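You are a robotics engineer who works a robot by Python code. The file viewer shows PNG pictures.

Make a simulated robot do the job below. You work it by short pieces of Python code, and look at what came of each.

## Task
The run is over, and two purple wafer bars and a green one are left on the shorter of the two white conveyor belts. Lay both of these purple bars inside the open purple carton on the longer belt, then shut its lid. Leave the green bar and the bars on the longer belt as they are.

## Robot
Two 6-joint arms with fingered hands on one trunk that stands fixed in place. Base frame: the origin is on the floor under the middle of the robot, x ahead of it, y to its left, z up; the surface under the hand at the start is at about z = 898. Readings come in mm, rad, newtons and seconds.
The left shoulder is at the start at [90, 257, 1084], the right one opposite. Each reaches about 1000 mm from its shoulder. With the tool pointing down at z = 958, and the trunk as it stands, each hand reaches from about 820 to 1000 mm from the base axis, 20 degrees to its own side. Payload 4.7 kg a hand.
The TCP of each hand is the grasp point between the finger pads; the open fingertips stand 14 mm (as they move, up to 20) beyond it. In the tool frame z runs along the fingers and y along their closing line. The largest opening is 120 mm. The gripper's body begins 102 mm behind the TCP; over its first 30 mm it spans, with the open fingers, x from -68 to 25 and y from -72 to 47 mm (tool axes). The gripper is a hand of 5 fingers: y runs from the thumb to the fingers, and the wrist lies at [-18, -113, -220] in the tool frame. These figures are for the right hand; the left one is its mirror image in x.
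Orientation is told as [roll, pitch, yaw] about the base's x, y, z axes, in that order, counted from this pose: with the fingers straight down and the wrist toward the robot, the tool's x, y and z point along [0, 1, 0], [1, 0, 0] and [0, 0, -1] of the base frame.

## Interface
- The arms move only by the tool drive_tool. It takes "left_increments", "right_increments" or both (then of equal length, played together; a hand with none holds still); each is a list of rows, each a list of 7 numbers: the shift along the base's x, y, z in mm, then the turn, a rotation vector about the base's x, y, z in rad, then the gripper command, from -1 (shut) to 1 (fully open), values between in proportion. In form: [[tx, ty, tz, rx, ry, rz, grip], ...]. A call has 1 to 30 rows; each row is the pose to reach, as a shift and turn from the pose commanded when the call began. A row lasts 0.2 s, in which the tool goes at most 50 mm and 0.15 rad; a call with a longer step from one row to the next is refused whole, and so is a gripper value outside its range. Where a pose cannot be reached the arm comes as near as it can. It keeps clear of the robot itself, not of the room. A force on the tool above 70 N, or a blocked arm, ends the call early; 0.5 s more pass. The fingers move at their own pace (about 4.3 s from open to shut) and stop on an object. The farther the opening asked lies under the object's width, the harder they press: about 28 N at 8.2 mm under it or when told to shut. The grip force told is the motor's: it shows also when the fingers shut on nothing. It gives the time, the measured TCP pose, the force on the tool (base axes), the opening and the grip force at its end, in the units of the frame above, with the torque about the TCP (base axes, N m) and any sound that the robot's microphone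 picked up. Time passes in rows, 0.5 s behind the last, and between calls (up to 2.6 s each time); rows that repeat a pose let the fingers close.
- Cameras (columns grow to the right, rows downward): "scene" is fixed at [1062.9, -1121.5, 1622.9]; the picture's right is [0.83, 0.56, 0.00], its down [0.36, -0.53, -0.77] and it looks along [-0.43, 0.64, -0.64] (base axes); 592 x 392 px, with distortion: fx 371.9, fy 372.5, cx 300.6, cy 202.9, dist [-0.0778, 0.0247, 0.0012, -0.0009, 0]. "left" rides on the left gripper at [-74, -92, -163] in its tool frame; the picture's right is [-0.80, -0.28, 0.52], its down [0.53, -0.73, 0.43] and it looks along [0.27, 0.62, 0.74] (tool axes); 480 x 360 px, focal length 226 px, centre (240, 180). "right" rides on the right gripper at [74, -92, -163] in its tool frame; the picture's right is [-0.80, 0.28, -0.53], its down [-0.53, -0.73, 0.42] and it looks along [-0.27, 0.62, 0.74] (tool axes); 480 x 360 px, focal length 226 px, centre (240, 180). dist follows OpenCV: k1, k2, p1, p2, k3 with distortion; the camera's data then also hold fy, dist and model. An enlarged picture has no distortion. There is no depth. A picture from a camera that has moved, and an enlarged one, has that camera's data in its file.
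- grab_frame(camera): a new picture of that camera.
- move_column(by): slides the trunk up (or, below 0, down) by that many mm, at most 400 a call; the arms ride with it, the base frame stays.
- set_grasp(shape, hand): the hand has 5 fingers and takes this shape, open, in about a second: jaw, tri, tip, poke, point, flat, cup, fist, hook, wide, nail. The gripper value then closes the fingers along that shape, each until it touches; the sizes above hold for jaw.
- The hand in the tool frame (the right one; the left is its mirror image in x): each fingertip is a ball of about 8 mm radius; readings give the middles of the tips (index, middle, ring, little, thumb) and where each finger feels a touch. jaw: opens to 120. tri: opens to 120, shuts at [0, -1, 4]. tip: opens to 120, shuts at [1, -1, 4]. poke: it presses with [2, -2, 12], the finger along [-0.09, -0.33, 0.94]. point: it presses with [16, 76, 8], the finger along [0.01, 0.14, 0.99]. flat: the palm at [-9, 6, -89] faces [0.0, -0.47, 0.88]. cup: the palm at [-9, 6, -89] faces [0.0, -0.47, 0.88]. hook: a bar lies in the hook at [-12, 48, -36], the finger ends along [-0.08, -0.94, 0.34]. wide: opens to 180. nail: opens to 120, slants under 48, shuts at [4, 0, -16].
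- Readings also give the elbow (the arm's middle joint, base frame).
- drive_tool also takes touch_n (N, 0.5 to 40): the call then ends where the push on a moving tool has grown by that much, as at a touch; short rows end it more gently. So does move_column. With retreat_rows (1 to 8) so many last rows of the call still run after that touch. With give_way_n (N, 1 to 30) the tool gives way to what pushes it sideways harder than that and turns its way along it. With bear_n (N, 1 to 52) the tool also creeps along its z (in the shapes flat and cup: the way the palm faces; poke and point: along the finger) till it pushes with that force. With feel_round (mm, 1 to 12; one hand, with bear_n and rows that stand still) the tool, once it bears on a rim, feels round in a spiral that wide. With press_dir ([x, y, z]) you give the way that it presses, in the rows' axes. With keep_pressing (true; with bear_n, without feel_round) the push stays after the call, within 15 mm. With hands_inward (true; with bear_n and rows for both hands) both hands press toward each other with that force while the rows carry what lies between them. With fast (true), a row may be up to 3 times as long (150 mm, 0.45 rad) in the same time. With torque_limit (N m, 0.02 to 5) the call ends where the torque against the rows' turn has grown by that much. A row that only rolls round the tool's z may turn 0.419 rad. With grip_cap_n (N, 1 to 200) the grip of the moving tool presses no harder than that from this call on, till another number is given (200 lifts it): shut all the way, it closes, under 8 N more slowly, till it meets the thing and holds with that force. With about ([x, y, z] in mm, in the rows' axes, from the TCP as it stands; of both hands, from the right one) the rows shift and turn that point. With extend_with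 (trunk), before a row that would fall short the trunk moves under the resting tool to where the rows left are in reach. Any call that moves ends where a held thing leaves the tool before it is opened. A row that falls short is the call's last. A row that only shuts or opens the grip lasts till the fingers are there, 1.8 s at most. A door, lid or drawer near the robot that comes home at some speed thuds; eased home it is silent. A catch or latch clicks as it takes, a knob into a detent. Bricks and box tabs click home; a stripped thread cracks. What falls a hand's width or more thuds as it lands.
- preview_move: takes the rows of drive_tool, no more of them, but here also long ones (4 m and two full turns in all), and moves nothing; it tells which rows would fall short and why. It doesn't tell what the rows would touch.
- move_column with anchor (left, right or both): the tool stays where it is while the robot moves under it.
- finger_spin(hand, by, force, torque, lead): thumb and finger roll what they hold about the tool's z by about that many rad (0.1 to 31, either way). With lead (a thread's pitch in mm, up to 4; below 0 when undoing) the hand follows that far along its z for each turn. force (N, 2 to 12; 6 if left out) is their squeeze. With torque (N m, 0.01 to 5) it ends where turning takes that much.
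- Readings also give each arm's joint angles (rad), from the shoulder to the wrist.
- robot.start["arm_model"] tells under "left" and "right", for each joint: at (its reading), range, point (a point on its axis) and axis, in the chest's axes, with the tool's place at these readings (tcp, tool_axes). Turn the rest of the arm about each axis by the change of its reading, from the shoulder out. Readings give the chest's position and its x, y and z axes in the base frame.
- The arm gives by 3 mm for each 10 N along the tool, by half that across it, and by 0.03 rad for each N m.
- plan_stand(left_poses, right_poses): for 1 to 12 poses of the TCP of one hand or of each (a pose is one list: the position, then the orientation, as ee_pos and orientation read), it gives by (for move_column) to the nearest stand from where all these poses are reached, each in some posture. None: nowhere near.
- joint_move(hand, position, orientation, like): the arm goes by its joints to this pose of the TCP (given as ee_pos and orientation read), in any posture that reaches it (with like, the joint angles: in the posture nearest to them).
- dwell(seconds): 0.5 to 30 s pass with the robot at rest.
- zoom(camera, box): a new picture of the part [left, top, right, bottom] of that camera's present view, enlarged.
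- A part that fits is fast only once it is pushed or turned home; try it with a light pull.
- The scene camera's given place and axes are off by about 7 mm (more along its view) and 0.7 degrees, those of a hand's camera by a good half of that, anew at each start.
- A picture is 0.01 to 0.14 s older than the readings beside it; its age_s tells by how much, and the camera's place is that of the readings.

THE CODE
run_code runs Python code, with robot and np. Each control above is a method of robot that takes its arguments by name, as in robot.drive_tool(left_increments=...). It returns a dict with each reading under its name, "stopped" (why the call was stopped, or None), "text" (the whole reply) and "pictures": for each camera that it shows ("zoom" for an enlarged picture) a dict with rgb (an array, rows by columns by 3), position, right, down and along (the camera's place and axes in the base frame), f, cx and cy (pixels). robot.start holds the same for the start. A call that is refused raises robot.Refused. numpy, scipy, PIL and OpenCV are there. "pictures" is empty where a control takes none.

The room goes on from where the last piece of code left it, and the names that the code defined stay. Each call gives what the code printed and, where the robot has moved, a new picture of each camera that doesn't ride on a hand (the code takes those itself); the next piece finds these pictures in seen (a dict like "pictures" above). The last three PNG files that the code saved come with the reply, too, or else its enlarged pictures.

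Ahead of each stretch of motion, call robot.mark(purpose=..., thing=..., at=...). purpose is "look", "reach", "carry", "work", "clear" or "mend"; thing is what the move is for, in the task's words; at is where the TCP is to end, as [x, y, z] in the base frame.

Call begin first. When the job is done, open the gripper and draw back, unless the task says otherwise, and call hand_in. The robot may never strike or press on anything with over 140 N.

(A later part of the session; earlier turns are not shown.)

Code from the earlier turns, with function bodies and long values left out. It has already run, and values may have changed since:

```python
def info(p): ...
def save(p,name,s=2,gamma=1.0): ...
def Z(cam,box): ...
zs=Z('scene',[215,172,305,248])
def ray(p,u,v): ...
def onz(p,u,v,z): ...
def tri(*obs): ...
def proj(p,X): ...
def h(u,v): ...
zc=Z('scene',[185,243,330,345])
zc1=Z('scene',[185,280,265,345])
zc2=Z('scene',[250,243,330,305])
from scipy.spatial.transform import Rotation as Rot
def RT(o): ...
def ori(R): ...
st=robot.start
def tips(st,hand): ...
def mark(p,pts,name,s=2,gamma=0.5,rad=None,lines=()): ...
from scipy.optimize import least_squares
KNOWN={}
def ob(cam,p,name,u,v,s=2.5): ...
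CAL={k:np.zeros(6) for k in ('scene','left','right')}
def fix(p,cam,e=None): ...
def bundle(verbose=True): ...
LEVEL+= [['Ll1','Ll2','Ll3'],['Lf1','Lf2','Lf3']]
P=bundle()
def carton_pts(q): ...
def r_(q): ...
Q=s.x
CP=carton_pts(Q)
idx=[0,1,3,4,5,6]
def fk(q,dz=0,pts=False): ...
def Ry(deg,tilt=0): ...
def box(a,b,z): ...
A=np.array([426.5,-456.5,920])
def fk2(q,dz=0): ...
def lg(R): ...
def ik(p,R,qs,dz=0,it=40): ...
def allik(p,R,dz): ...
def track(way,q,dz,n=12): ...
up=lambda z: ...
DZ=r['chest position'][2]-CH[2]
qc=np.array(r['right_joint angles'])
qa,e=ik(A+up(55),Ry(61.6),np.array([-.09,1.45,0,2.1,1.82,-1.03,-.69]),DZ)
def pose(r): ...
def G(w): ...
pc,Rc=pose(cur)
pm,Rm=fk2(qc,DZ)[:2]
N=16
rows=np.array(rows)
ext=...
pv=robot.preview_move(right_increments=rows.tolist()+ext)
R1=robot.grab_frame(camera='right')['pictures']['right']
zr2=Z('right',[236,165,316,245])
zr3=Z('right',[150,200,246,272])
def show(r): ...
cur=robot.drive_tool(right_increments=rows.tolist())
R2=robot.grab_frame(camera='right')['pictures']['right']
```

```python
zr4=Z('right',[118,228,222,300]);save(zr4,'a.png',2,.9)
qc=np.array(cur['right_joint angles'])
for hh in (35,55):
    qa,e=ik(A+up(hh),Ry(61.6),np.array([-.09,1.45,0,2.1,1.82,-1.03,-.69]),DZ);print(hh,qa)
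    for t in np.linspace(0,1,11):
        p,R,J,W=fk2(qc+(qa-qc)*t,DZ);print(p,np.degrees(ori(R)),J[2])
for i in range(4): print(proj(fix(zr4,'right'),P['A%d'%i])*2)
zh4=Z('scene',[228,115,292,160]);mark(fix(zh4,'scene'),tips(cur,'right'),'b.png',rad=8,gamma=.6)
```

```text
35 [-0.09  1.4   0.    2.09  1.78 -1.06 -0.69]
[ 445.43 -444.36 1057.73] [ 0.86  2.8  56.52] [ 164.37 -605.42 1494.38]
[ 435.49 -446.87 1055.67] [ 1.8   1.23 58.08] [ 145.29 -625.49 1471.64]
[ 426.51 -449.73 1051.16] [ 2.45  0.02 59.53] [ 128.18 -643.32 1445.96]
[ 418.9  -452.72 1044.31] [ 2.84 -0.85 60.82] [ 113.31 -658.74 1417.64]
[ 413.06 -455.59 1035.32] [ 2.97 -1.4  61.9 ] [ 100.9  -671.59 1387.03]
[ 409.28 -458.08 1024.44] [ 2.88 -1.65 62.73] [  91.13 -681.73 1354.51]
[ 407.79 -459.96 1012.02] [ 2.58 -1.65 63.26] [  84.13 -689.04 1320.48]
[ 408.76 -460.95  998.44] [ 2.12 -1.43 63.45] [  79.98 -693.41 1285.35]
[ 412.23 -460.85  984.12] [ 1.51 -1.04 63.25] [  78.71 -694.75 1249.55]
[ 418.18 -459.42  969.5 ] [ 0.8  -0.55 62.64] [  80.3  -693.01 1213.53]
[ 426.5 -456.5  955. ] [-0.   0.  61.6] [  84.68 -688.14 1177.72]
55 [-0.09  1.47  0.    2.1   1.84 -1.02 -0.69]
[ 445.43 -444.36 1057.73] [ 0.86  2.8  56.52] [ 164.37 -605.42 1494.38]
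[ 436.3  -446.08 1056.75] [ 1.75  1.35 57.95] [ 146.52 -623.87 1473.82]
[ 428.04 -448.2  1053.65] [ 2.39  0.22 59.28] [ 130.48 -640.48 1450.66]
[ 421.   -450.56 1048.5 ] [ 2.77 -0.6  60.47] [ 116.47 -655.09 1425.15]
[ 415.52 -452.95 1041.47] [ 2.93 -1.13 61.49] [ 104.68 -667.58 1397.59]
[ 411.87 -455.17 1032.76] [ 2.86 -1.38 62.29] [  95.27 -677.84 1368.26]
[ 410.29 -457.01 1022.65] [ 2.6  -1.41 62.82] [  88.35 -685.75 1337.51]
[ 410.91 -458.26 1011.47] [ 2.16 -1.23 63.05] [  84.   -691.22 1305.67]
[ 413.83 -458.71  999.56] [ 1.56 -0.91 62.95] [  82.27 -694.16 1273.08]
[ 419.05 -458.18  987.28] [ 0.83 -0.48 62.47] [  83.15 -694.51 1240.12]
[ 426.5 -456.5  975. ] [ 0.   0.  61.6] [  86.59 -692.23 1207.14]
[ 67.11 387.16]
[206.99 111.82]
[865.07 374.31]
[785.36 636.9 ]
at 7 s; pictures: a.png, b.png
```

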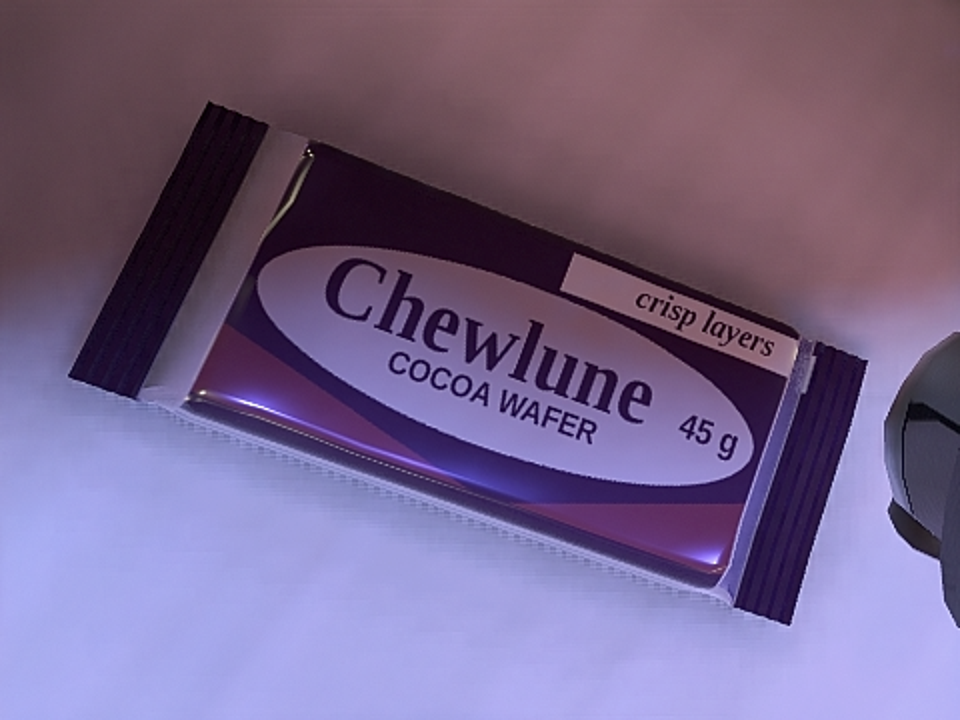

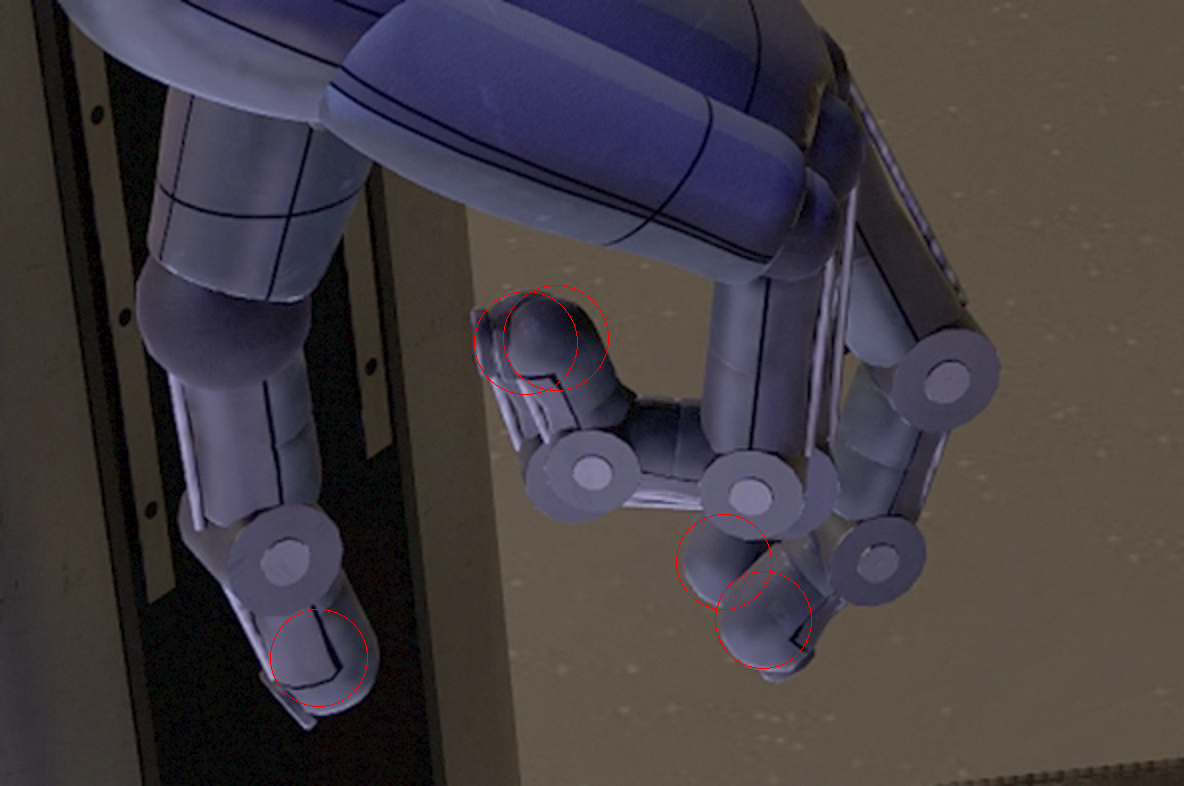

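```python
for n,uv in dict(A0=(68,377),A1=(209,100),A2=(868,361),A3=(790,626),Alabel0=(559,290)).items(): ob('right',zr4,n,*uv,5)
t_=tips(cur,'right')
for i,uv in [(4,(324,659)),(1,(768,620)),(0,(731,558)),(3,(553,342))]:
    KNOWN['u%d'%i]=t_[i];ob('scene',zh4,'u%d'%i,*uv,6)
LEVEL[0]+=['B2','B3']
P=bundle(False);print(CAL)
def barpose(k):
    X=np.array([P[k+str(i)] for i in range(4)]);d=X[2]+X[3]-X[0]-X[1];return X.mean(0),np.degrees(np.arctan2(d[1],d[0])),np.linalg.norm(d)/2,np.linalg.norm(X[1]+X[2]-X[0]-X[3])/2
for k in 'ABG': print(k,barpose(k),P[k+'label0'])
print(P['shB'])
Ac,Ay=barpose('A')[:2]
tgt=[float(Ac[0]),float(Ac[1]),958.]
qa,e=ik(np.array(tgt),Ry(Ay+90),qa,DZ)
robot.mark(purpose='reach',thing='first purple wafer bar',at=[tgt[0],tgt[1],917])
cur=robot.joint_move(hand='right',position=tgt,orientation=[0,0,float(np.radians(Ay+90))],like=qa.tolist());show(cur)
R3=robot.grab_frame(camera='right')['pictures']['right']
zr5=Z('right',[95,190,275,325]);mark(fix(zr5,'right'),[P['A%d'%i] for i in range(4)],'a.png',gamma=.8)
zh5=Z('scene',[218,140,298,205]);mark(fix(zh5,'scene'),tips(cur,'right'),'b.png',rad=8,gamma=.6)
```

```text
{'scene': array([ 2.1 , -1.25, -0.99, -0.02, -0.01,  0.  ]), 'left': array([ 3.44, -2.11, -3.34,  0.  ,  0.01, -0.  ]), 'right': array([-3.09, -0.69,  0.75,  0.01, -0.  , -0.  ])}
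A (array([ 425.64, -456.  ,  909.33]), np.float64(-28.278141432825564), np.float64(103.55657943944782), np.float64(37.379040036222925)) [ 432.58 -447.19  915.15]
B (array([ 529.56, -607.14,  909.24]), np.float64(-67.56801722089504), np.float64(104.0285420844181), np.float64(37.79805318544476)) [ 518.86 -609.3   915.36]
G (array([ 553.28, -520.76,  909.6 ]), np.float64(-44.96947250921147), np.float64(103.85681842552069), np.float64(37.60810079041437)) [ 562.49 -514.27  915.27]
[ 528.27 -551.02  901.66]
t 11.7 stopped None
  right_ee_pos [425.8, -457.3, 957.5]
  right_orientation [0.004, 0.002, 1.079]
  right_contact_force [0.1, 0.1, -0.4]
  right_ft_torque [0.01, 0.01, 0.0]
  right_grip_width 55.7
  right_grasp_force 0.1
  right_shape tri
  right_fingertips [[9.8, 35.4, 5.4], [-9.2, 36.0, 5.4], [-29.1, -9.0, -65.5], [-43.3, -8.4, -74.2], [0.1, -37.3, 4.3]]
  right_joint angles [-0.093, 1.422, 0.0, 2.103, 1.791, -1.042, -0.686]
  right_elbow [82.1, -689.3, 1188.7]
  chest position [3.7, -3.3, 1251.5]
at 12 s; pictures: scene, a.png, b.png
```

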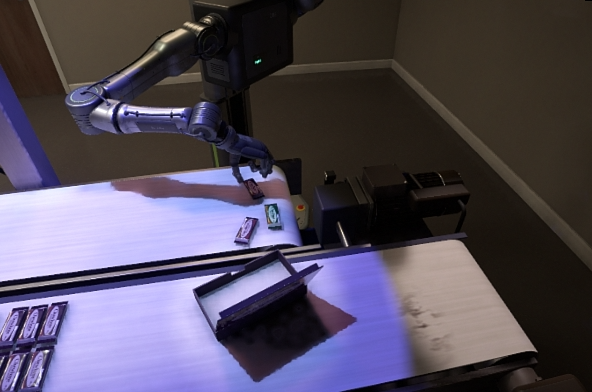

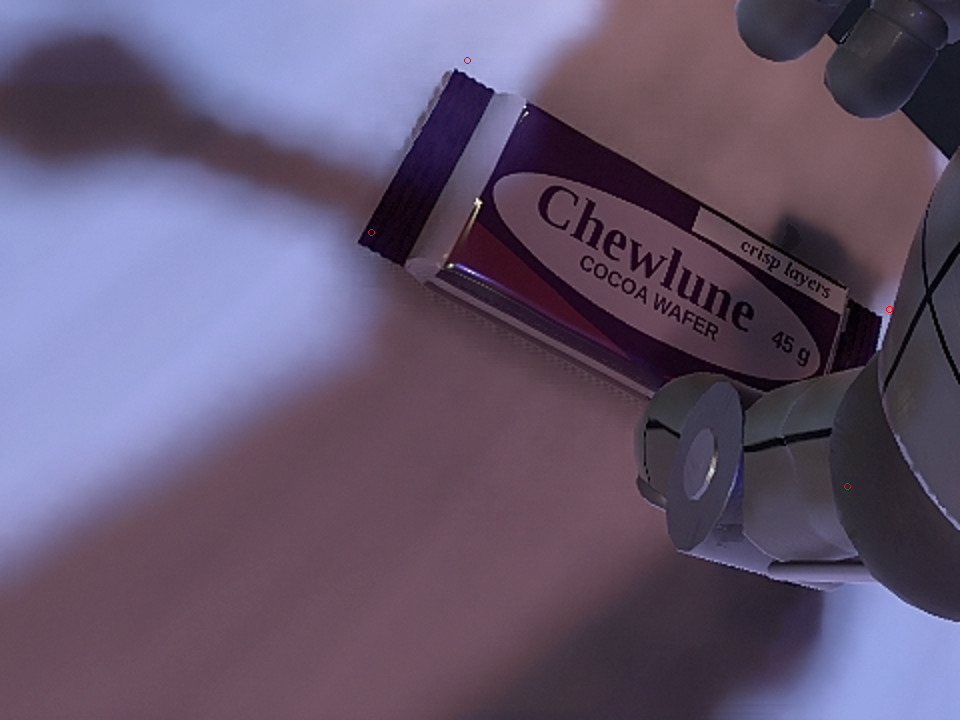

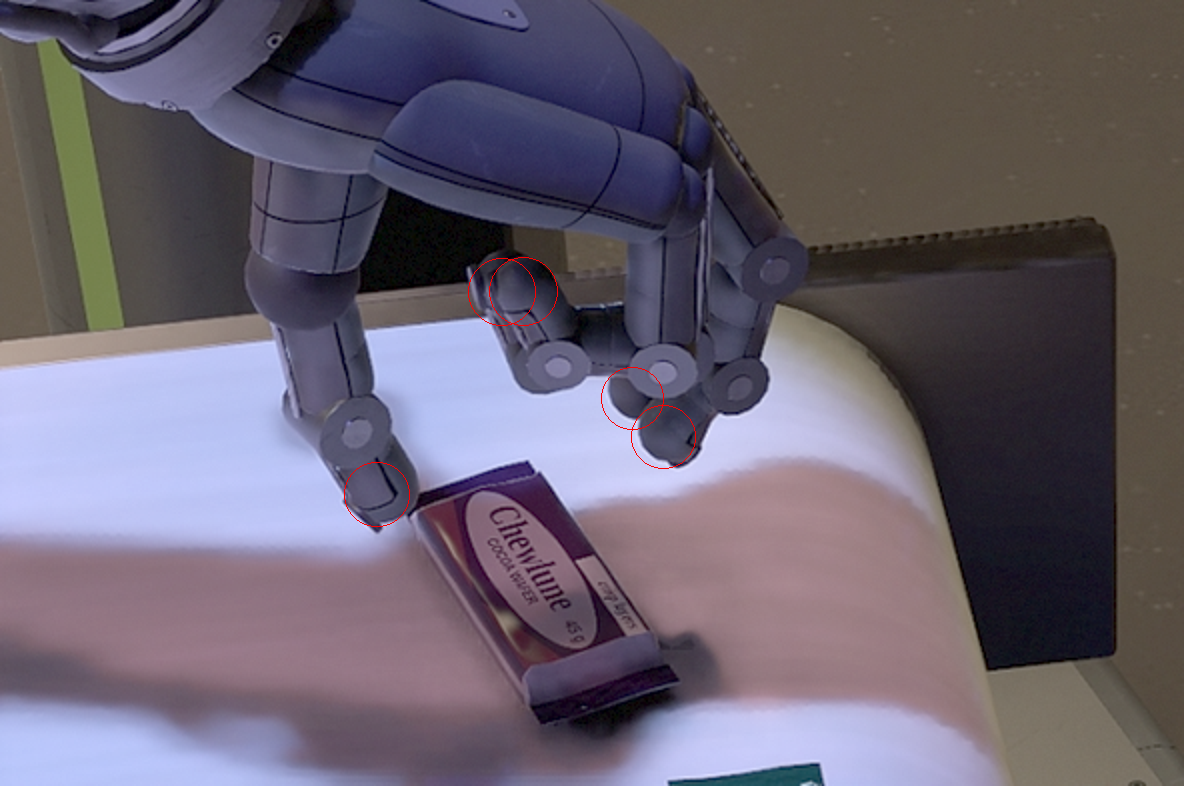

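```python
zf=fix(zr5,'right')
for zz in (909.3,907,905):
    X=[onz(zf,*h(*uv),zz) for uv in [(358,242),(455,68),(883,317)]];print(zz,X,(X[0]+X[2])/2,np.linalg.norm(X[2]-X[1]),np.linalg.norm(X[0]-X[1]))
print([P['A%d'%i] for i in range(3)],np.linalg.norm(P['A2']-P['A1']))
zf4=fix(zr4,'right')
X=[onz(zf4,*h(*uv),909.3) for uv in [(68,377),(209,100),(868,361)]];print(X,np.linalg.norm(X[2]-X[1]),np.linalg.norm(X[0]-X[1]))
for a,b in [((411,511),(358,242)),((528,461),(455,68)),((680,681),(883,317)),((577,561),(691,230))]:
    print(tri((fix(zh5,'scene'),*h(*a)),(zf,*h(*b))))
```

```text
909.3 [array([ 369.13, -449.49,  909.3 ]), array([ 386.54, -416.6 ,  909.3 ]), array([ 477.64, -465.49,  909.3 ])] [ 423.39 -457.49  909.3 ] 103.38947768463558 37.22319157710099
907 [array([ 369.73, -448.91,  907.  ]), array([ 387.33, -415.65,  907.  ]), array([ 479.43, -465.08,  907.  ])] [ 424.58 -457.    907.  ] 104.52871073495578 37.63334830709607
905 [array([ 370.24, -448.41,  905.  ]), array([ 388.02, -414.83,  905.  ]), array([ 480.99, -464.73,  905.  ])] [ 425.62 -456.57  905.  ] 105.5193481700168 37.990006333178805
[array([ 371.23, -448.04,  909.62]), array([ 388.85, -414.89,  909.53]), array([ 479.92, -464.06,  909.19])] 103.49486454448679
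[array([ 371.16, -448.01,  909.3 ]), array([ 388.91, -414.63,  909.3 ]), array([ 480.28, -463.72,  909.3 ])] 103.72058355971802 37.807596315741414
(array([ 371.71, -446.23,  903.63]), [2.025411464962717, 2.0254114649626582])
(array([ 387.56, -414.97,  908.01]), [1.099340223845157, 1.099340223845033])
(array([ 479.38, -464.44,  907.89]), [0.8976172417942058, 0.8976172417940799])
(array([ 431.77, -447.27,  914.07]), [1.2676405084086264, 1.267640508408489])
at 12 s; pictures: none, as the robot has not moved
```

```python
def ease(n): 
    t=np.arange(1,n+1)/n;return 0.4*t+0.6*(3*t*t-2*t**3)
def line(p2,R2,w,n):
    pc,Rc=pose(cur);d=np.array(p2)-pc;rv=np.zeros(3) if R2 is None else lg(R2@Rc.T)
    return [[*(d*t),*(rv*t),G(w)] for t in ease(n)]
cur=robot.drive_tool(right_increments=line([424.5,-456.6,920],None,56,5));print(cur['right_ee_pos'],cur['right_contact_force'],cur['stopped'])
rw=[[0,0,-1.2*i,0,0,0,G(56)] for i in range(1,10)];rw.append([0,0,rw[-1][2]+2.0,0,0,0,G(56)])
cur=robot.drive_tool(right_increments=rw,touch_n=2.5,retreat_rows=1);show(cur)
zh5=Z('scene',[228,160,288,205]);mark(fix(zh5,'scene'),tips(cur,'right'),'b.png',rad=8,gamma=.6)
zr5=Z('right',[130,160,310,295]);save(zr5,'a.png',2,.7)
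```

```text
[423.4, -455.2, 921.0] [0.5, -0.7, 0.2] None
t 15.9 stopped None
  right_ee_pos [424.3, -454.6, 916.7]
  right_orientation [0.004, 0.002, 1.079]
  right_contact_force [-0.6, -0.1, -0.3]
  right_ft_torque [-0.01, -0.05, -0.04]
  right_grip_width 55.9
  right_grasp_force 0.1
  right_shape tri
  right_fingertips [[10.0, 36.7, 4.4], [-9.2, 36.0, 5.4], [-29.1, -9.0, -65.5], [-43.3, -8.4, -74.2], [0.1, -38.1, 3.9]]
  right_joint angles [-0.099, 1.292, 0.0, 2.08, 1.682, -1.107, -0.707]
  right_elbow [74.8, -678.8, 1133.7]
  right joints allow a turn about the tool's z of [1.571, -1.047]
  a touch in row 7; it went on from row 10 
  chest position [3.7, -3.3, 1251.5]
at 16 s; pictures: scene, b.png, a.png
```

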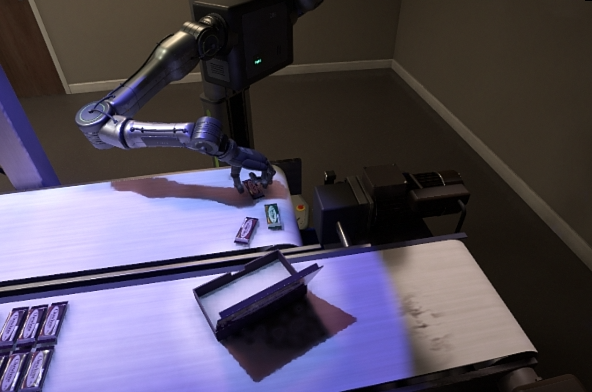

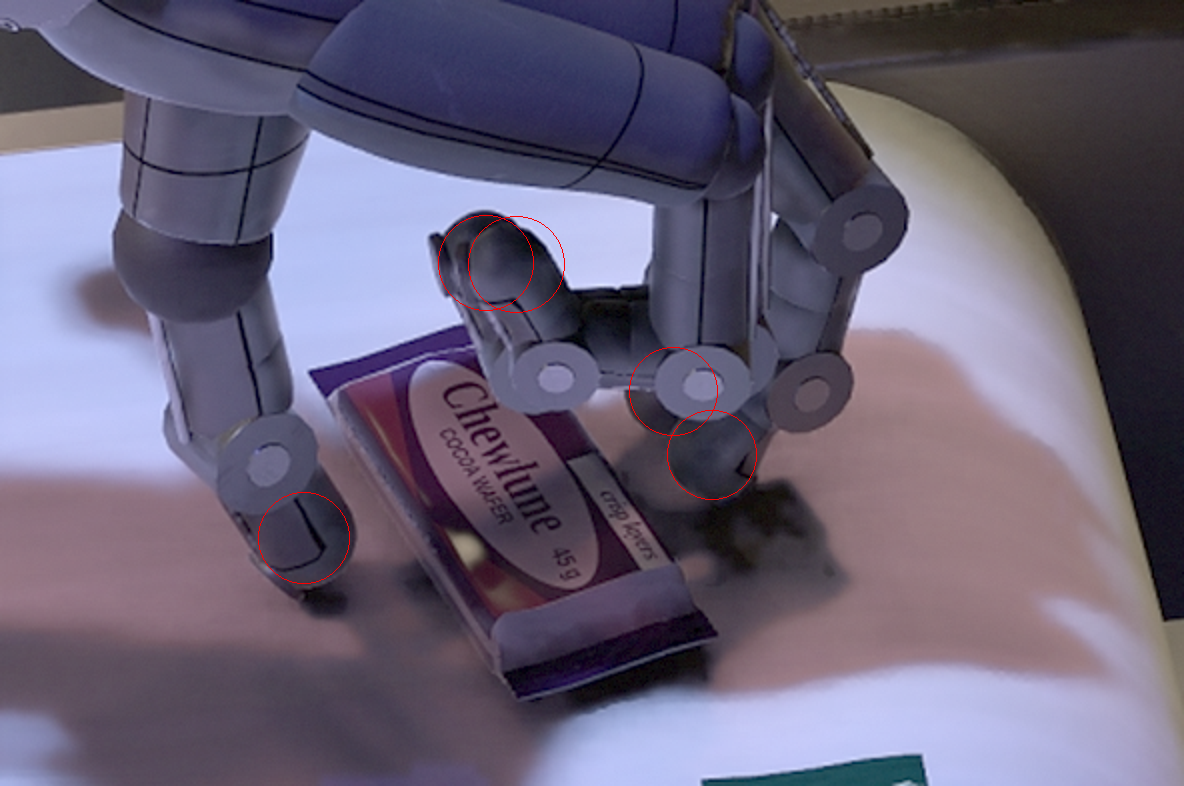

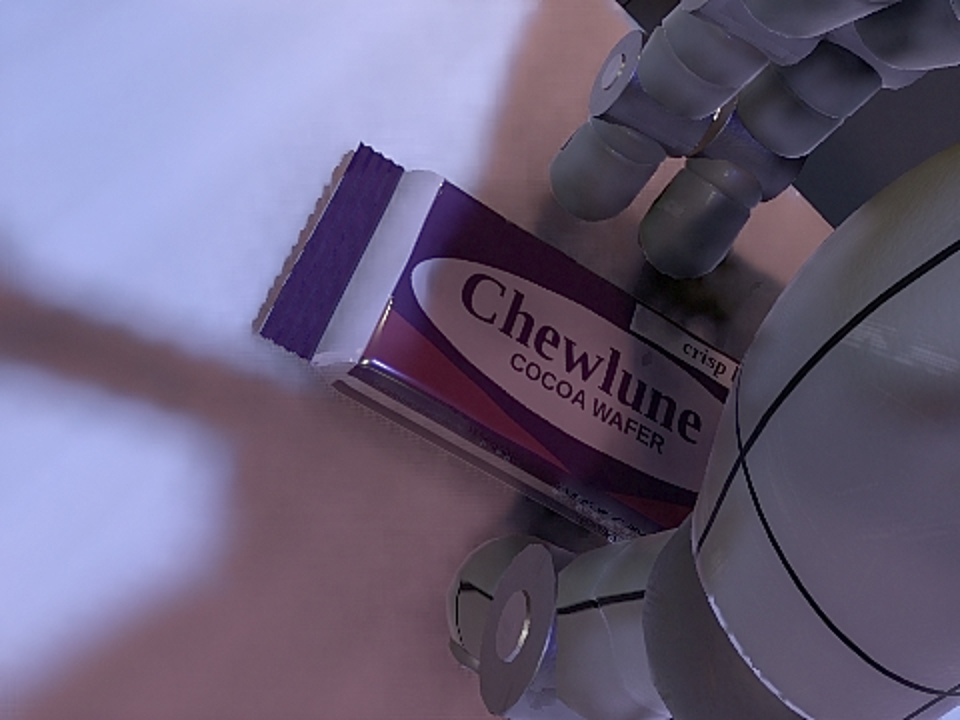

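```python
cur=robot.drive_tool(right_increments=[[0,0,0,0,0,0,-1]],grip_cap_n=6);show(cur)
zh6=Z('scene',[228,160,288,205]);mark(fix(zh6,'scene'),tips(cur,'right'),'b.png',rad=8,gamma=.6)
zr6=Z('right',[130,160,310,295]);save(zr6,'a.png',2,.7);cur6=cur
```

```text
t 17.7 stopped None
  right_ee_pos [424.3, -454.5, 916.8]
  right_orientation [0.004, 0.002, 1.079]
  right_contact_force [0.1, -0.2, 0.8]
  right_mean force [0.23, -0.06, 0.29]
  right_ft_torque [0.02, 0.0, 0.01]
  right_grip_width 30.4
  right_grasp_force 6.4
  right_shape tri
  right_fingertips [[10.0, 23.1, 4.8], [-9.5, 23.6, 5.1], [-28.7, -8.9, -72.6], [-41.9, -9.8, -79.1], [-0.1, -28.4, 4.4]]
  right_touch [[9.6, 15.7, 4.6], [-11.1, 17.5, 5.1], None, None, [-0.3, -20.1, 3.8]]
  right_joint angles [-0.099, 1.292, 0.0, 2.08, 1.684, -1.107, -0.707]
  right_elbow [74.8, -678.8, 1133.7]
  right joints allow a turn about the tool's z of [1.571, -1.047]
  chest position [3.7, -3.2, 1251.5]
at 18 s; pictures: scene, b.png, a.png
```

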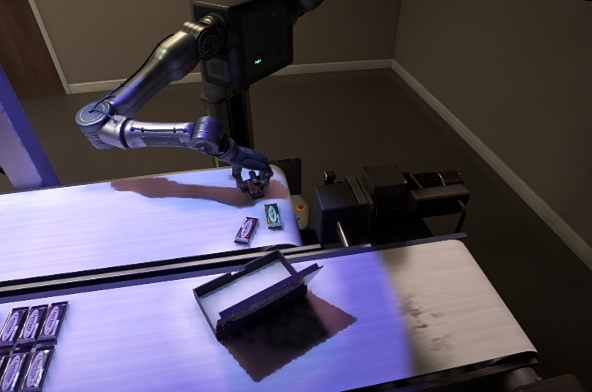

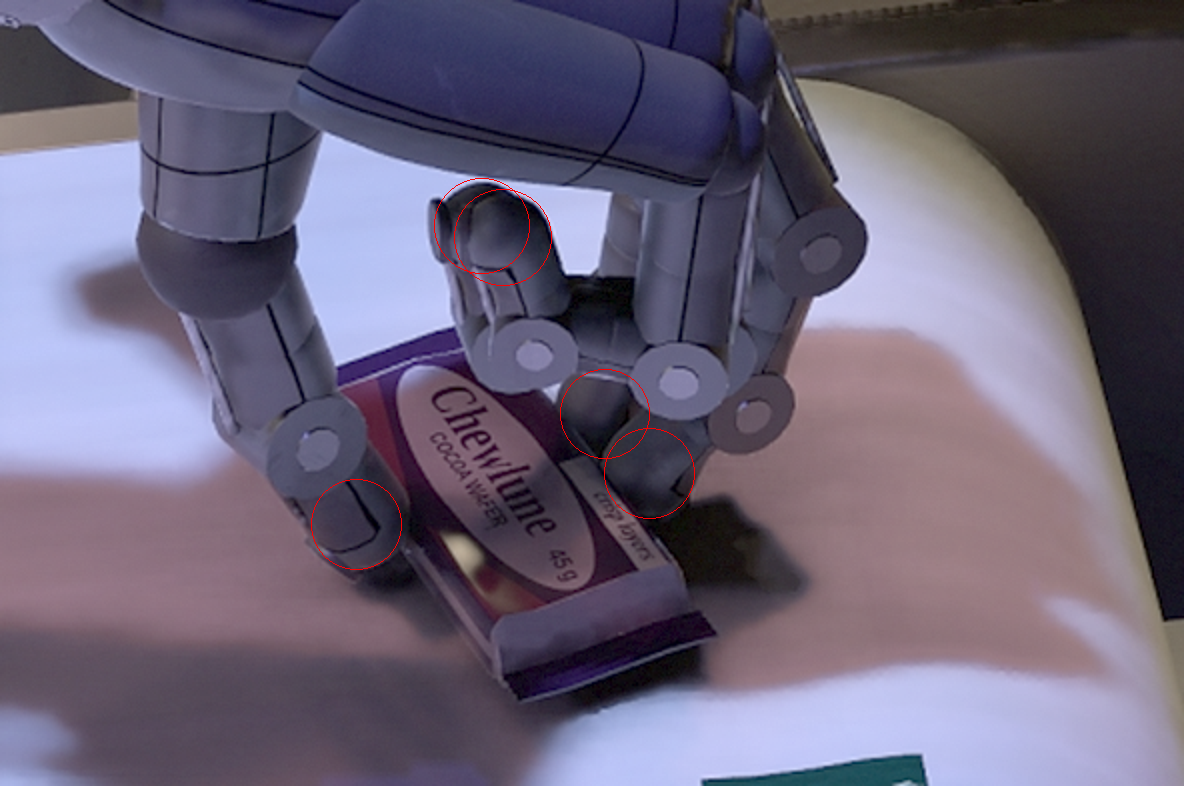

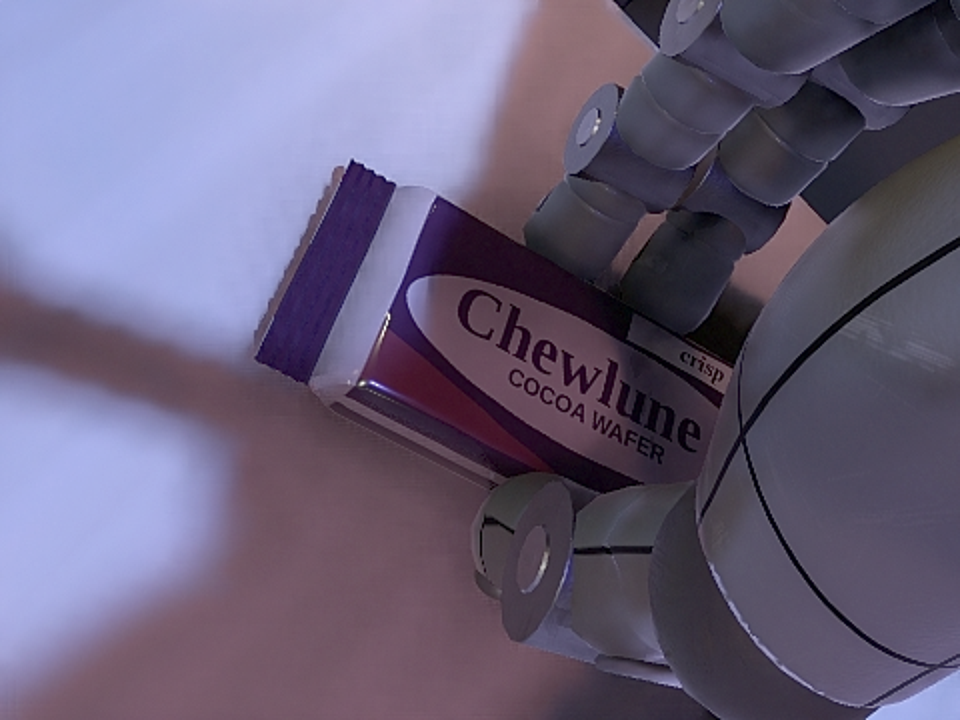

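```python
pc,Rc=pose(cur)
def totool(X): return Rc.T@(X-pc)
def on_toolx(p,uv,x):
    o,d=ray(p,*h(*uv));o=totool(o);d=Rc.T@d;return o+d*(x-o[0])/d[0]
zf=fix(zh6,'scene')
for n,uv,x in [('thumbIP',(317,450),-10),('thumbIPout',(268,460),-10),('thumb far side',(212,410),8),('midDIP',(753,412),-18),('midDIPout',(795,402),-18),('midPIP',(820,253),-19),('PIPout',(866,240),-19),('littlePIP',(679,382),-58),('littleDIP',(534,355),-52)]: print(n,on_toolx(zf,uv,x))
zr=fix(zr6,'right')
for uv in [(254,358),(352,158)]: print('hand cam',totool(onz(zr,*h(*uv),908.5)))
for uv in [(520,701),(718,635)]: print('scene',totool(onz(zf,*h(*uv),908.5)))
for uv in [(360,393),(540,478),(437,197),(730,365)]: print('edge',totool(onz(zr,*h(*uv),914.5)))
# refit carton with present calibration
zcf=fix(zc,'scene');ZB=901.3
s=least_squares(r_,Q);Q=s.x;print(Q,np.degrees(Q[[2,6]]));CP=carton_pts(Q)
ya=Q[2];ca=np.array([np.cos(ya),np.sin(ya),0]);cb=np.array([-np.sin(ya),np.cos(ya),0]);CC=np.array([Q[0],Q[1],0])
```

```text
thumbIP [-10.   -36.59 -22.1 ]
thumbIPout [-10.   -45.44 -23.07]
thumb far side [  8.   -49.14 -22.94]
midDIP [-18.    41.04  -8.44]
midDIPout [-18.    49.14  -7.83]
midPIP [-19.    55.32 -39.19]
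PIPout [-19.    64.14 -39.05]
littlePIP [-58.    13.01 -52.03]
littleDIP [-52.    -9.84 -61.58]
hand cam [ 50.02 -25.5    8.55]
hand cam [51.19 12.09  8.48]
scene [-54.33 -19.37   8.12]
scene [-53.61  17.95   8.05]
edge [ 35.05 -24.94   2.49]
edge [  3.9  -22.87   2.36]
edge [36.94 10.41  2.43]
edge [-23.98  12.66   2.18]
[ 676.01 -761.8    -0.39  130.34  225.03   35.59    1.99  130.77   11.43
  209.77    3.75    2.48] [-22.34 114.25]
at 18 s; pictures: none, as the robot has not moved
```

```python
def arc(ctrl,R2,w,n,r0=0.1,r1=0.95,w0=None):
    # Bezier from present TCP through control points, eased by arc length
    pc,Rc=pose(cur);C=np.array([pc,*ctrl]);ts=np.linspace(0,1,400)
    from scipy.special import comb
    m=len(C)-1;Pn=sum(comb(m,k)*((1-ts)**(m-k)*ts**k)[:,None]*C[k] for k in range(m+1))
    s=np.r_[0,np.cumsum(np.linalg.norm(np.diff(Pn,axis=0),axis=1))];s/=s[-1];rv=lg(R2@Rc.T);out=[]
    for t in ease(n):
        p=np.array([np.interp(t,s,Pn[:,k]) for k in range(3)]);u=np.clip((t-r0)/(r1-r0),0,1)
        out.append([*(p-pc),*(rv*u),G(w if (w0 is None or t>r0) else w0)])
    return out
def check(rows,pr=True):
    pc,Rc=pose(cur);q=np.array(cur['right_joint angles']);a=np.r_[np.zeros((1,7)),rows]
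    print('steps',np.linalg.norm(np.diff(a[:,:3],axis=0),axis=1).max(),np.linalg.norm(np.diff(a[:,3:6],axis=0),axis=1).max())
    for r in rows:
        p=pc+r[:3];q,e=ik(p,Rot.from_rotvec(r[3:6]).as_matrix()@Rc,q,DZ);pp,_,J,W=fk2(q,DZ)
        if pr: print(p,'a,b',np.array([(p-CC)@ca,(p-CC)@cb]),q[idx],round(e,1),np.linalg.svd(np.r_[np.cross(W,pp-J).T,300*W.T])[1][-1].round(1),'g%.2f'%r[6])
    print(robot.preview_move(right_increments=rows)['text'])
T=box(-4,54,962)
rows=arc([pc+up(95),T+up(55),T],Ry(-25.1),0,17,r0=0.07,r1=0.97);check(rows)
```

```text
steps 31.447111986243268 0.12879920074612985
[ 425.79 -455.92  928.71] a,b [-347.7   187.83] [-0.08  1.31  2.07  1.71 -1.11 -0.71] 0.0 81.4 g-1.00
[ 431.99 -461.82  942.9 ] a,b [-339.72  184.73] [-0.07  1.35  2.05  1.75 -1.11 -0.72] 0.0 77.9 g-1.00
[ 443.33 -472.63  956.18] a,b [-325.13  179.04] [-0.07  1.39  2.04  1.76 -1.06 -0.65] 0.0 72.9 g-1.00
[ 458.59 -487.17  967.4 ] a,b [-305.48  171.39] [-0.06  1.43  2.01  1.75 -1.02 -0.57] 0.0 70.3 g-1.00
[ 476.68 -504.4   976.56] a,b [-282.21  162.33] [-0.04  1.44  1.97  1.72 -1.   -0.48] 0.0 70.5 g-1.00
[ 496.79 -523.56  983.87] a,b [-256.32  152.25] [-0.    1.44  1.93  1.67 -1.01 -0.38] 0.0 73.5 g-1.00
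[ 518.31 -544.06  989.48] a,b [-228.63  141.47] [ 0.04  1.42  1.87  1.6  -1.03 -0.27] 0.0 78.8 g-1.00
[ 540.67 -565.36  993.52] a,b [-199.85  130.26] [ 0.09  1.38  1.82  1.51 -1.07 -0.16] 0.0 85.8 g-1.00
[ 563.36 -586.98  996.07] a,b [-170.64  118.89] [ 0.16  1.34  1.76  1.41 -1.12 -0.06] 0.0 93.6 g-1.00
[ 585.89 -608.45  997.19] a,b [-141.64  107.59] [ 0.22  1.29  1.69  1.31 -1.17  0.03] 0.0 101.4 g-1.00
[ 607.79 -629.31  996.92] a,b [-113.46   96.62] [ 0.28  1.24  1.63  1.21 -1.22  0.1 ] 0.0 108.5 g-1.00
[ 628.56 -649.09  995.26] a,b [-86.73  86.21] [ 0.35  1.2   1.55  1.1  -1.26  0.17] 0.0 113.9 g-1.00
[ 647.7  -667.33  992.2 ] a,b [-62.09  76.62] [ 0.41  1.15  1.48  1.   -1.29  0.22] 0.0 117.0 g-1.00
[ 664.69 -683.51  987.62] a,b [-40.23  68.11] [ 0.46  1.11  1.4   0.91 -1.31  0.26] 0.0 117.8 g-1.00
[ 678.86 -697.01  981.28] a,b [-21.99  61.01] [ 0.5   1.07  1.33  0.83 -1.32  0.29] 0.0 117.1 g-1.00
[ 689.1  -706.77  972.62] a,b [-8.81 55.87] [ 0.53  1.04  1.28  0.76 -1.31  0.32] 0.0 115.9 g-1.00
[ 692.84 -710.33  962.  ] a,b [-4. 54.] [ 0.54  1.02  1.24  0.75 -1.29  0.3 ] 0.0 114.0 g-1.00
every row is in reach
right fingertips at the last pose, as now bent (base frame): [[718.0, -712.0, 957.0], [710.0, -730.0, 957.0], [672.0, -733.0, 1034.0], [667.0, -745.0, 1041.0], [668.0, -699.0, 958.0]]
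at 18 s; pictures: scene
```

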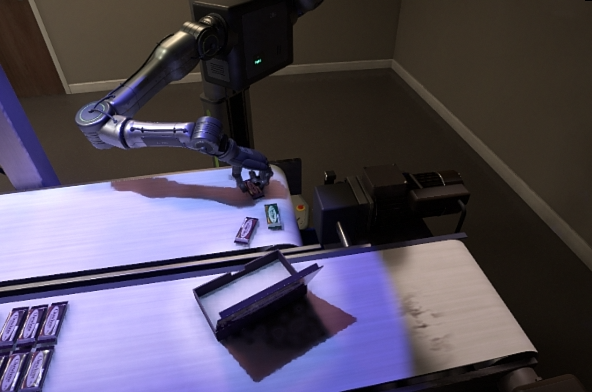

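```python
robot.mark(purpose='carry',thing='first purple wafer bar',at=box(-4,54,920).tolist())
cur=robot.drive_tool(right_increments=rows);show(cur)
def rim(z,t=3): 
    d=Q[3]/2-t;w=Q[4]/2-t;c_=[box(-d,-w,z),box(d,-w,z),box(d,w,z),box(-d,w,z)];return list(zip(c_,c_[1:]+c_[:1]))
zr7=Z('right',[95,130,345,320]);mark(fix(zr7,'right'),[],'a.png',gamma=.7,lines=rim(ZB+Q[5]))
zh7=Z('scene',[225,225,325,305]);mark(fix(zh7,'scene'),tips(cur,'right'),'b.png',rad=8,gamma=.6,lines=rim(ZB+Q[5]))
```

```text
t 21.8 stopped None
  right_ee_pos [692.4, -711.5, 960.6]
  right_orientation [-0.004, 0.005, -0.44]
  right_contact_force [0.7, -0.7, -0.1]
  right_ft_torque [0.01, 0.01, -0.02]
  right_grip_width 31.6
  right_grasp_force 5.7
  right_shape tri
  right_fingertips [[10.0, 23.1, 4.8], [-9.6, 23.0, 4.9], [-29.4, -5.5, -78.3], [-44.1, -6.5, -84.3], [0.1, -27.8, 3.5]]
  right_touch [[10.4, 15.9, 4.5], [-10.4, 16.6, 4.7], None, None, [0.2, -20.4, 4.5]]
  right_joint angles [0.532, 1.031, 0.0, 1.269, 0.752, -1.304, 0.319]
  right_elbow [271.6, -614.0, 1094.0]
  right joints allow a turn about the tool's z of [1.745, -1.047]
  chest position [6.4, -3.8, 1252.5]
at 22 s; pictures: scene, a.png, b.png
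```

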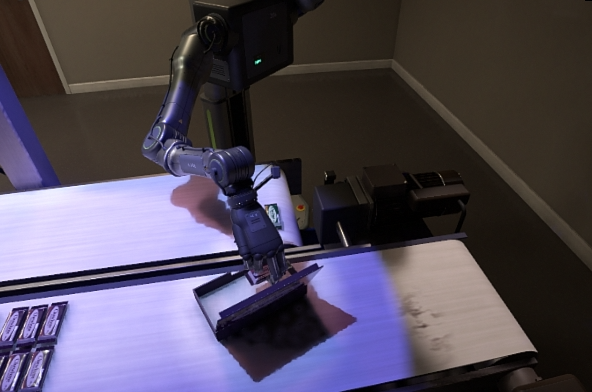

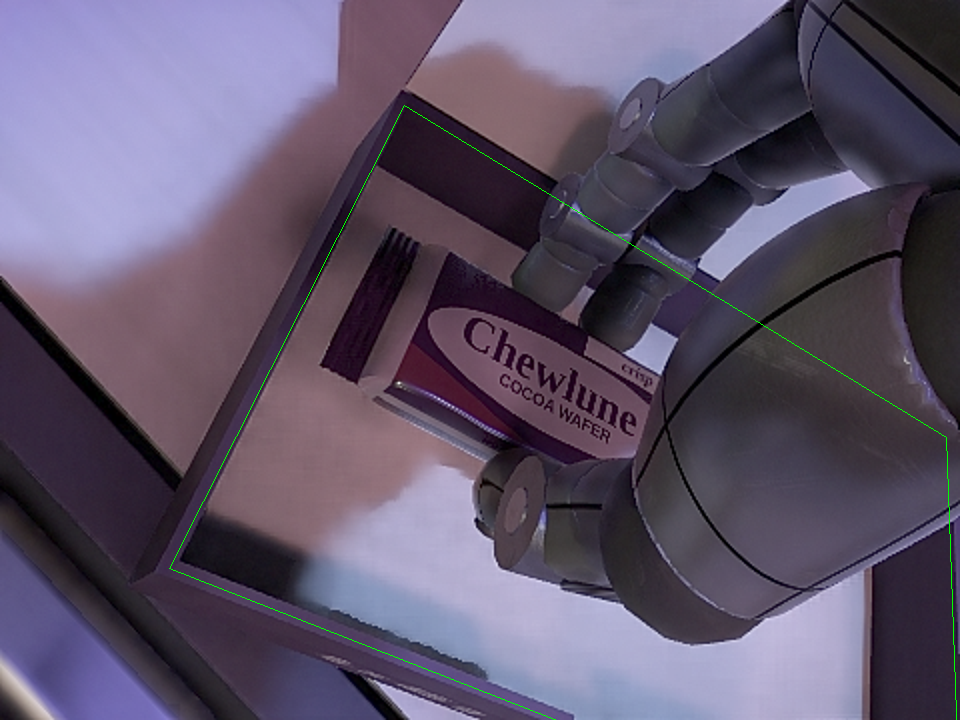

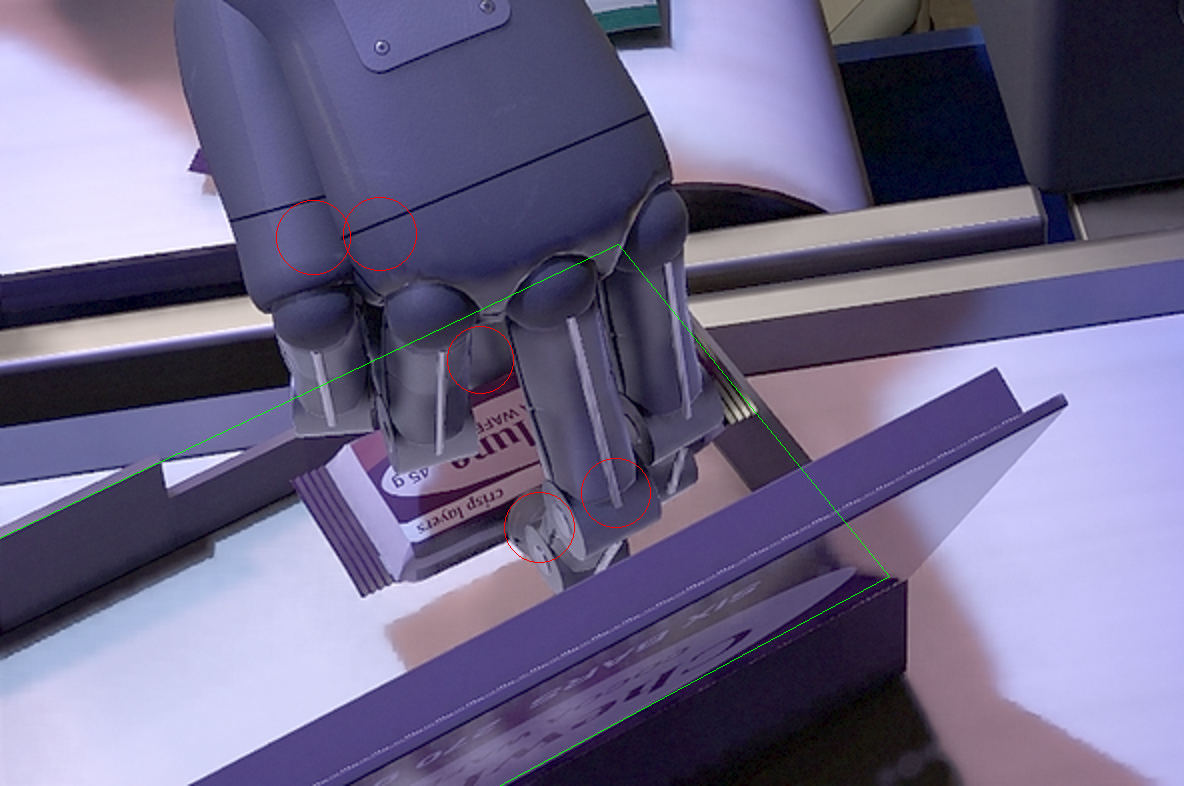

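```python
pc,Rc=pose(cur)
def ab(X): return np.array([(X-CC)@ca,(X-CC)@cb,X[2]])
zr=fix(zr7,'right');zf=fix(zh7,'scene');zfin=pc[2]-8.3
print('tcp',ab(pc))
for uv in [(320,364),(391,226)]: print('hand',ab(onz(zr,*h(*uv),zfin)))
for uv in [(289,481),(362,598),(758,413)]: print('scene',ab(onz(zf,*h(*uv),zfin)))
X,e=tri((zr,*h(391,226)),(zf,*h(758,413)));print(ab(X),e)
for uv in [(180,561),(300,282),(405,91),(573,716)]: print('rim',ab(onz(zr,*h(*uv),ZB+Q[5])))
for uv in [(865,570),(865,715),(378,167),(525,248)]: print('floor',ab(onz(zr,*h(*uv),ZB+3)))
for n,pp,uv in [('innerFL',zc1,(231,120)),('innerFR',zc2,(439,90))]: print(n,ab(onz(fix(pp,'scene'),*h(*uv),ZB+Q[5])))
```

```text
tcp [ -3.96  52.75 960.6 ]
hand [-20.29 103.07 952.3 ]
hand [ 16.83 101.75 952.3 ]
scene [-27.86   0.84 952.3 ]
scene [ 11.33  -0.33 952.3 ]
scene [ 15.13 103.32 952.3 ]
[ 16.07 102.35 953.79] [0.35810447966851167, 0.35810447966857156]
rim [-60.34 108.45 936.89]
rim [  1.28 112.55 936.89]
rim [ 66.73 111.17 936.89]
rim [-60.21  17.03 936.89]
floor [  19.14 -107.41  904.3 ]
floor [ -24.99 -108.9   904.3 ]
floor [ 62.65 104.04 904.3 ]
floor [ 64.19  50.13 904.3 ]
innerFL [ -61.33 -109.62  936.89]
innerFR [-61.45 109.73 936.89]
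at 22 s; pictures: none, as the robot has not moved
```

```python
def lower(d_a,d_b,dyaw,zslow,zend,g=-1):
    pc,Rc=pose(cur);zs_=list(np.linspace(pc[2],zslow,int(np.ceil((pc[2]-zslow)/5))+1)[1:])+list(np.arange(zslow-1.2,zend,-1.2));rw=[]
    for i,z in enumerate(zs_):
        u=min(1,(i+1)/2);d=(ca*d_a+cb*d_b)*u;rw.append([d[0],d[1],z-pc[2],0,0,np.radians(dyaw)*u,g])
    return rw
cur=robot.drive_tool(right_increments=lower(0,2.3,1.8,923.5,917.5),touch_n=2.5);show(cur);print(ab(pose(cur)[0]))
zr8=Z('right',[95,130,345,320]);save(zr8,'a.png',2,.7)
zh8=Z('scene',[225,225,325,305]);save(zh8,'b.png',2,.6)
```

```text
t 24.6 stopped None
  right_ee_pos [693.4, -709.3, 919.9]
  right_orientation [-0.007, 0.002, -0.407]
  right_contact_force [-0.2, 0.4, 0.0]
  right_ft_torque [-0.01, -0.02, 0.03]
  right_grip_width 31.6
  right_grasp_force 6.1
  right_shape tri
  right_fingertips [[10.0, 23.1, 4.8], [-9.6, 23.0, 4.9], [-29.4, -5.5, -78.3], [-44.1, -6.5, -84.3], [0.1, -27.8, 3.5]]
  right_touch [[10.3, 15.5, 5.4], [-9.2, 16.6, 5.3], None, None, [-0.6, -20.2, 3.9]]
  right_joint angles [0.496, 0.99, 0.0, 1.237, 0.738, -1.227, 0.272]
  right_elbow [266.5, -606.6, 1072.8]
  right joints allow a turn about the tool's z of [1.745, -1.047]
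  chest position [6.5, -3.7, 1252.5]
[ -3.87  55.17 919.9 ]
at 25 s; pictures: scene, a.png, b.png
```

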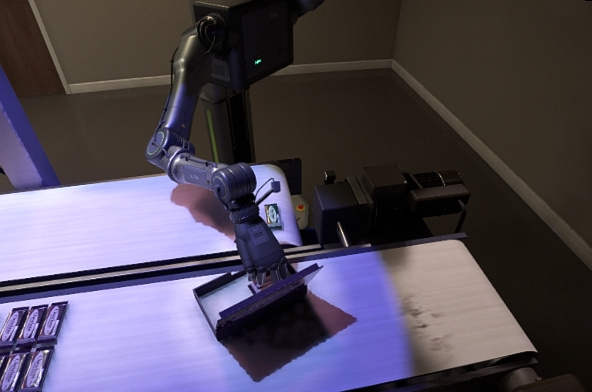

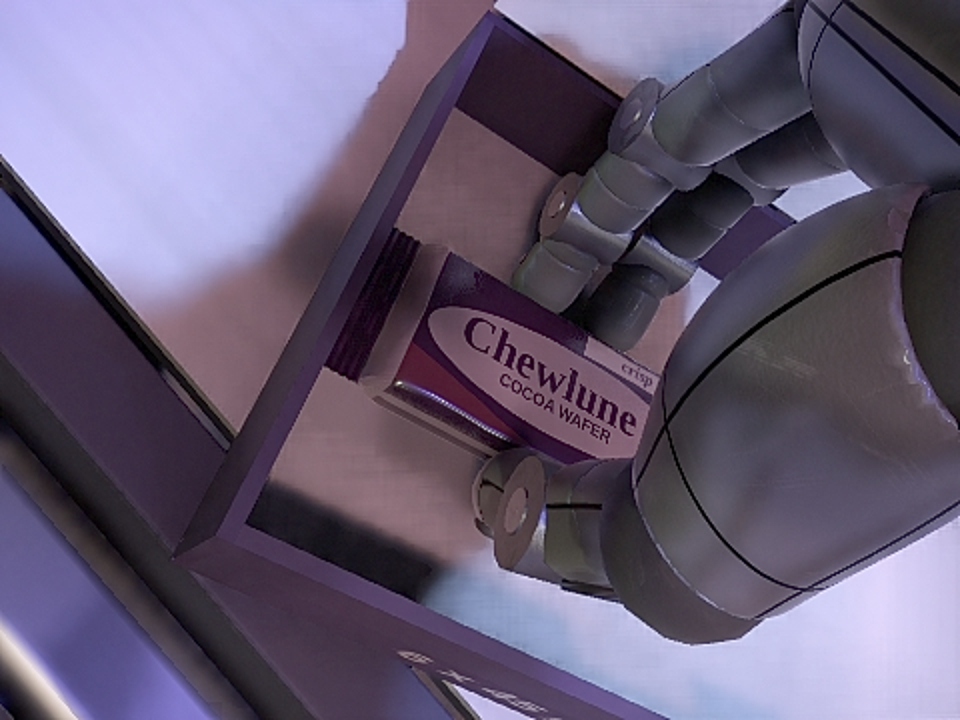

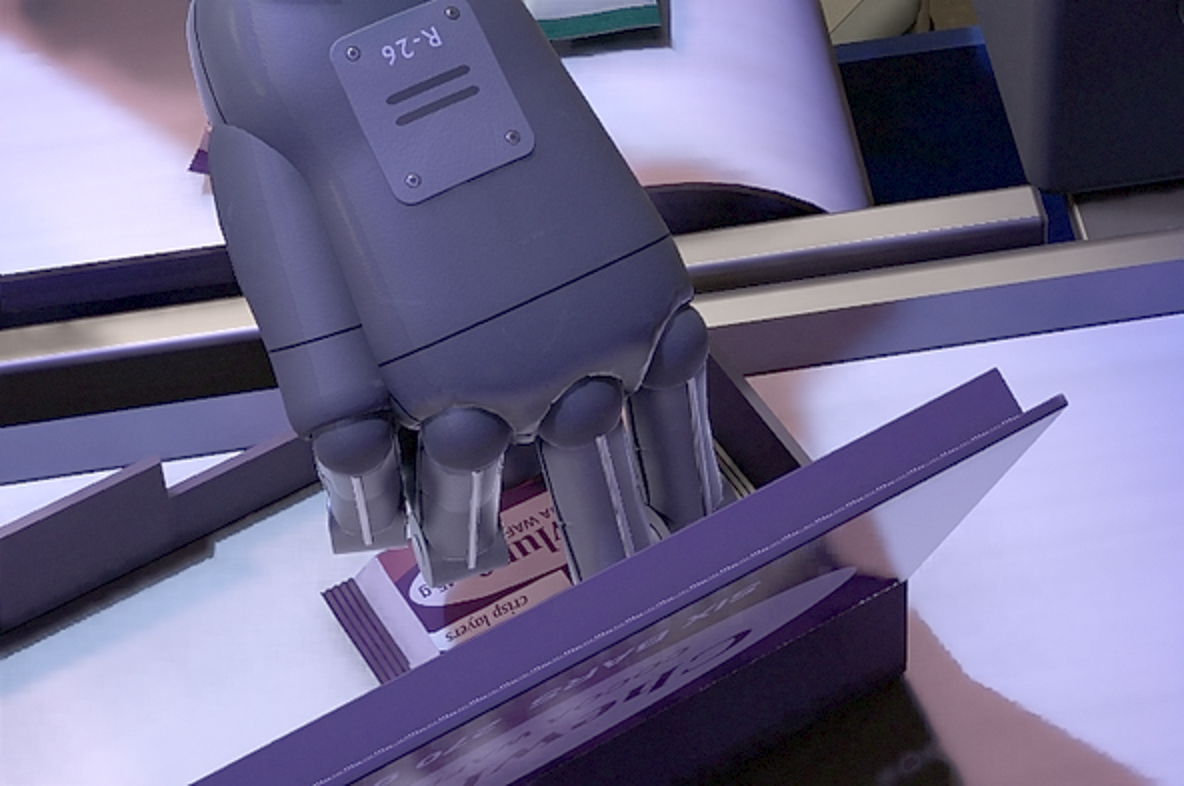

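```python
cur=robot.drive_tool(right_increments=[[0,0,-1.0*i,0,0,0,-1] for i in range(1,6)],touch_n=2);show(cur);print(ab(pose(cur)[0]))
zr8=Z('right',[95,130,345,320]);save(zr8,'a.png',2,.7)
```

```text
t 25.6 stopped stopped in row 3 (right hand): the force on the tool changed by as much as was asked; the commanded pose now lies on the row's line, as far along as the tool got
  right_ee_pos [695.3, -708.9, 918.7]
  right_orientation [-0.007, 0.002, -0.407]
  right_contact_force [-0.7, -0.9, 0.8]
  right_ft_torque [0.01, -0.01, 0.0]
  right_grip_width 31.6
  right_grasp_force 6.1
  right_shape tri
  right_fingertips [[10.0, 23.1, 4.8], [-9.6, 23.0, 4.9], [-29.4, -5.5, -78.3], [-44.1, -6.5, -84.3], [0.1, -27.8, 3.5]]
  right_touch [[9.7, 16.3, 4.7], [-9.9, 16.7, 5.5], None, None, [-0.3, -21.0, 2.8]]
  right_joint angles [0.496, 0.988, 0.0, 1.239, 0.737, -1.227, 0.274]
  right_elbow [266.5, -606.6, 1072.8]
  right joints allow a turn about the tool's z of [1.745, -1.047]
  chest position [6.3, -3.7, 1252.5]
  stopped in row 3 (right hand) the force on the tool changed by as much as was asked; the commanded pose now lies on the row's line, as far along as the tool got
[ -2.27  56.26 918.7 ]
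at 26 s; pictures: scene, a.png
```

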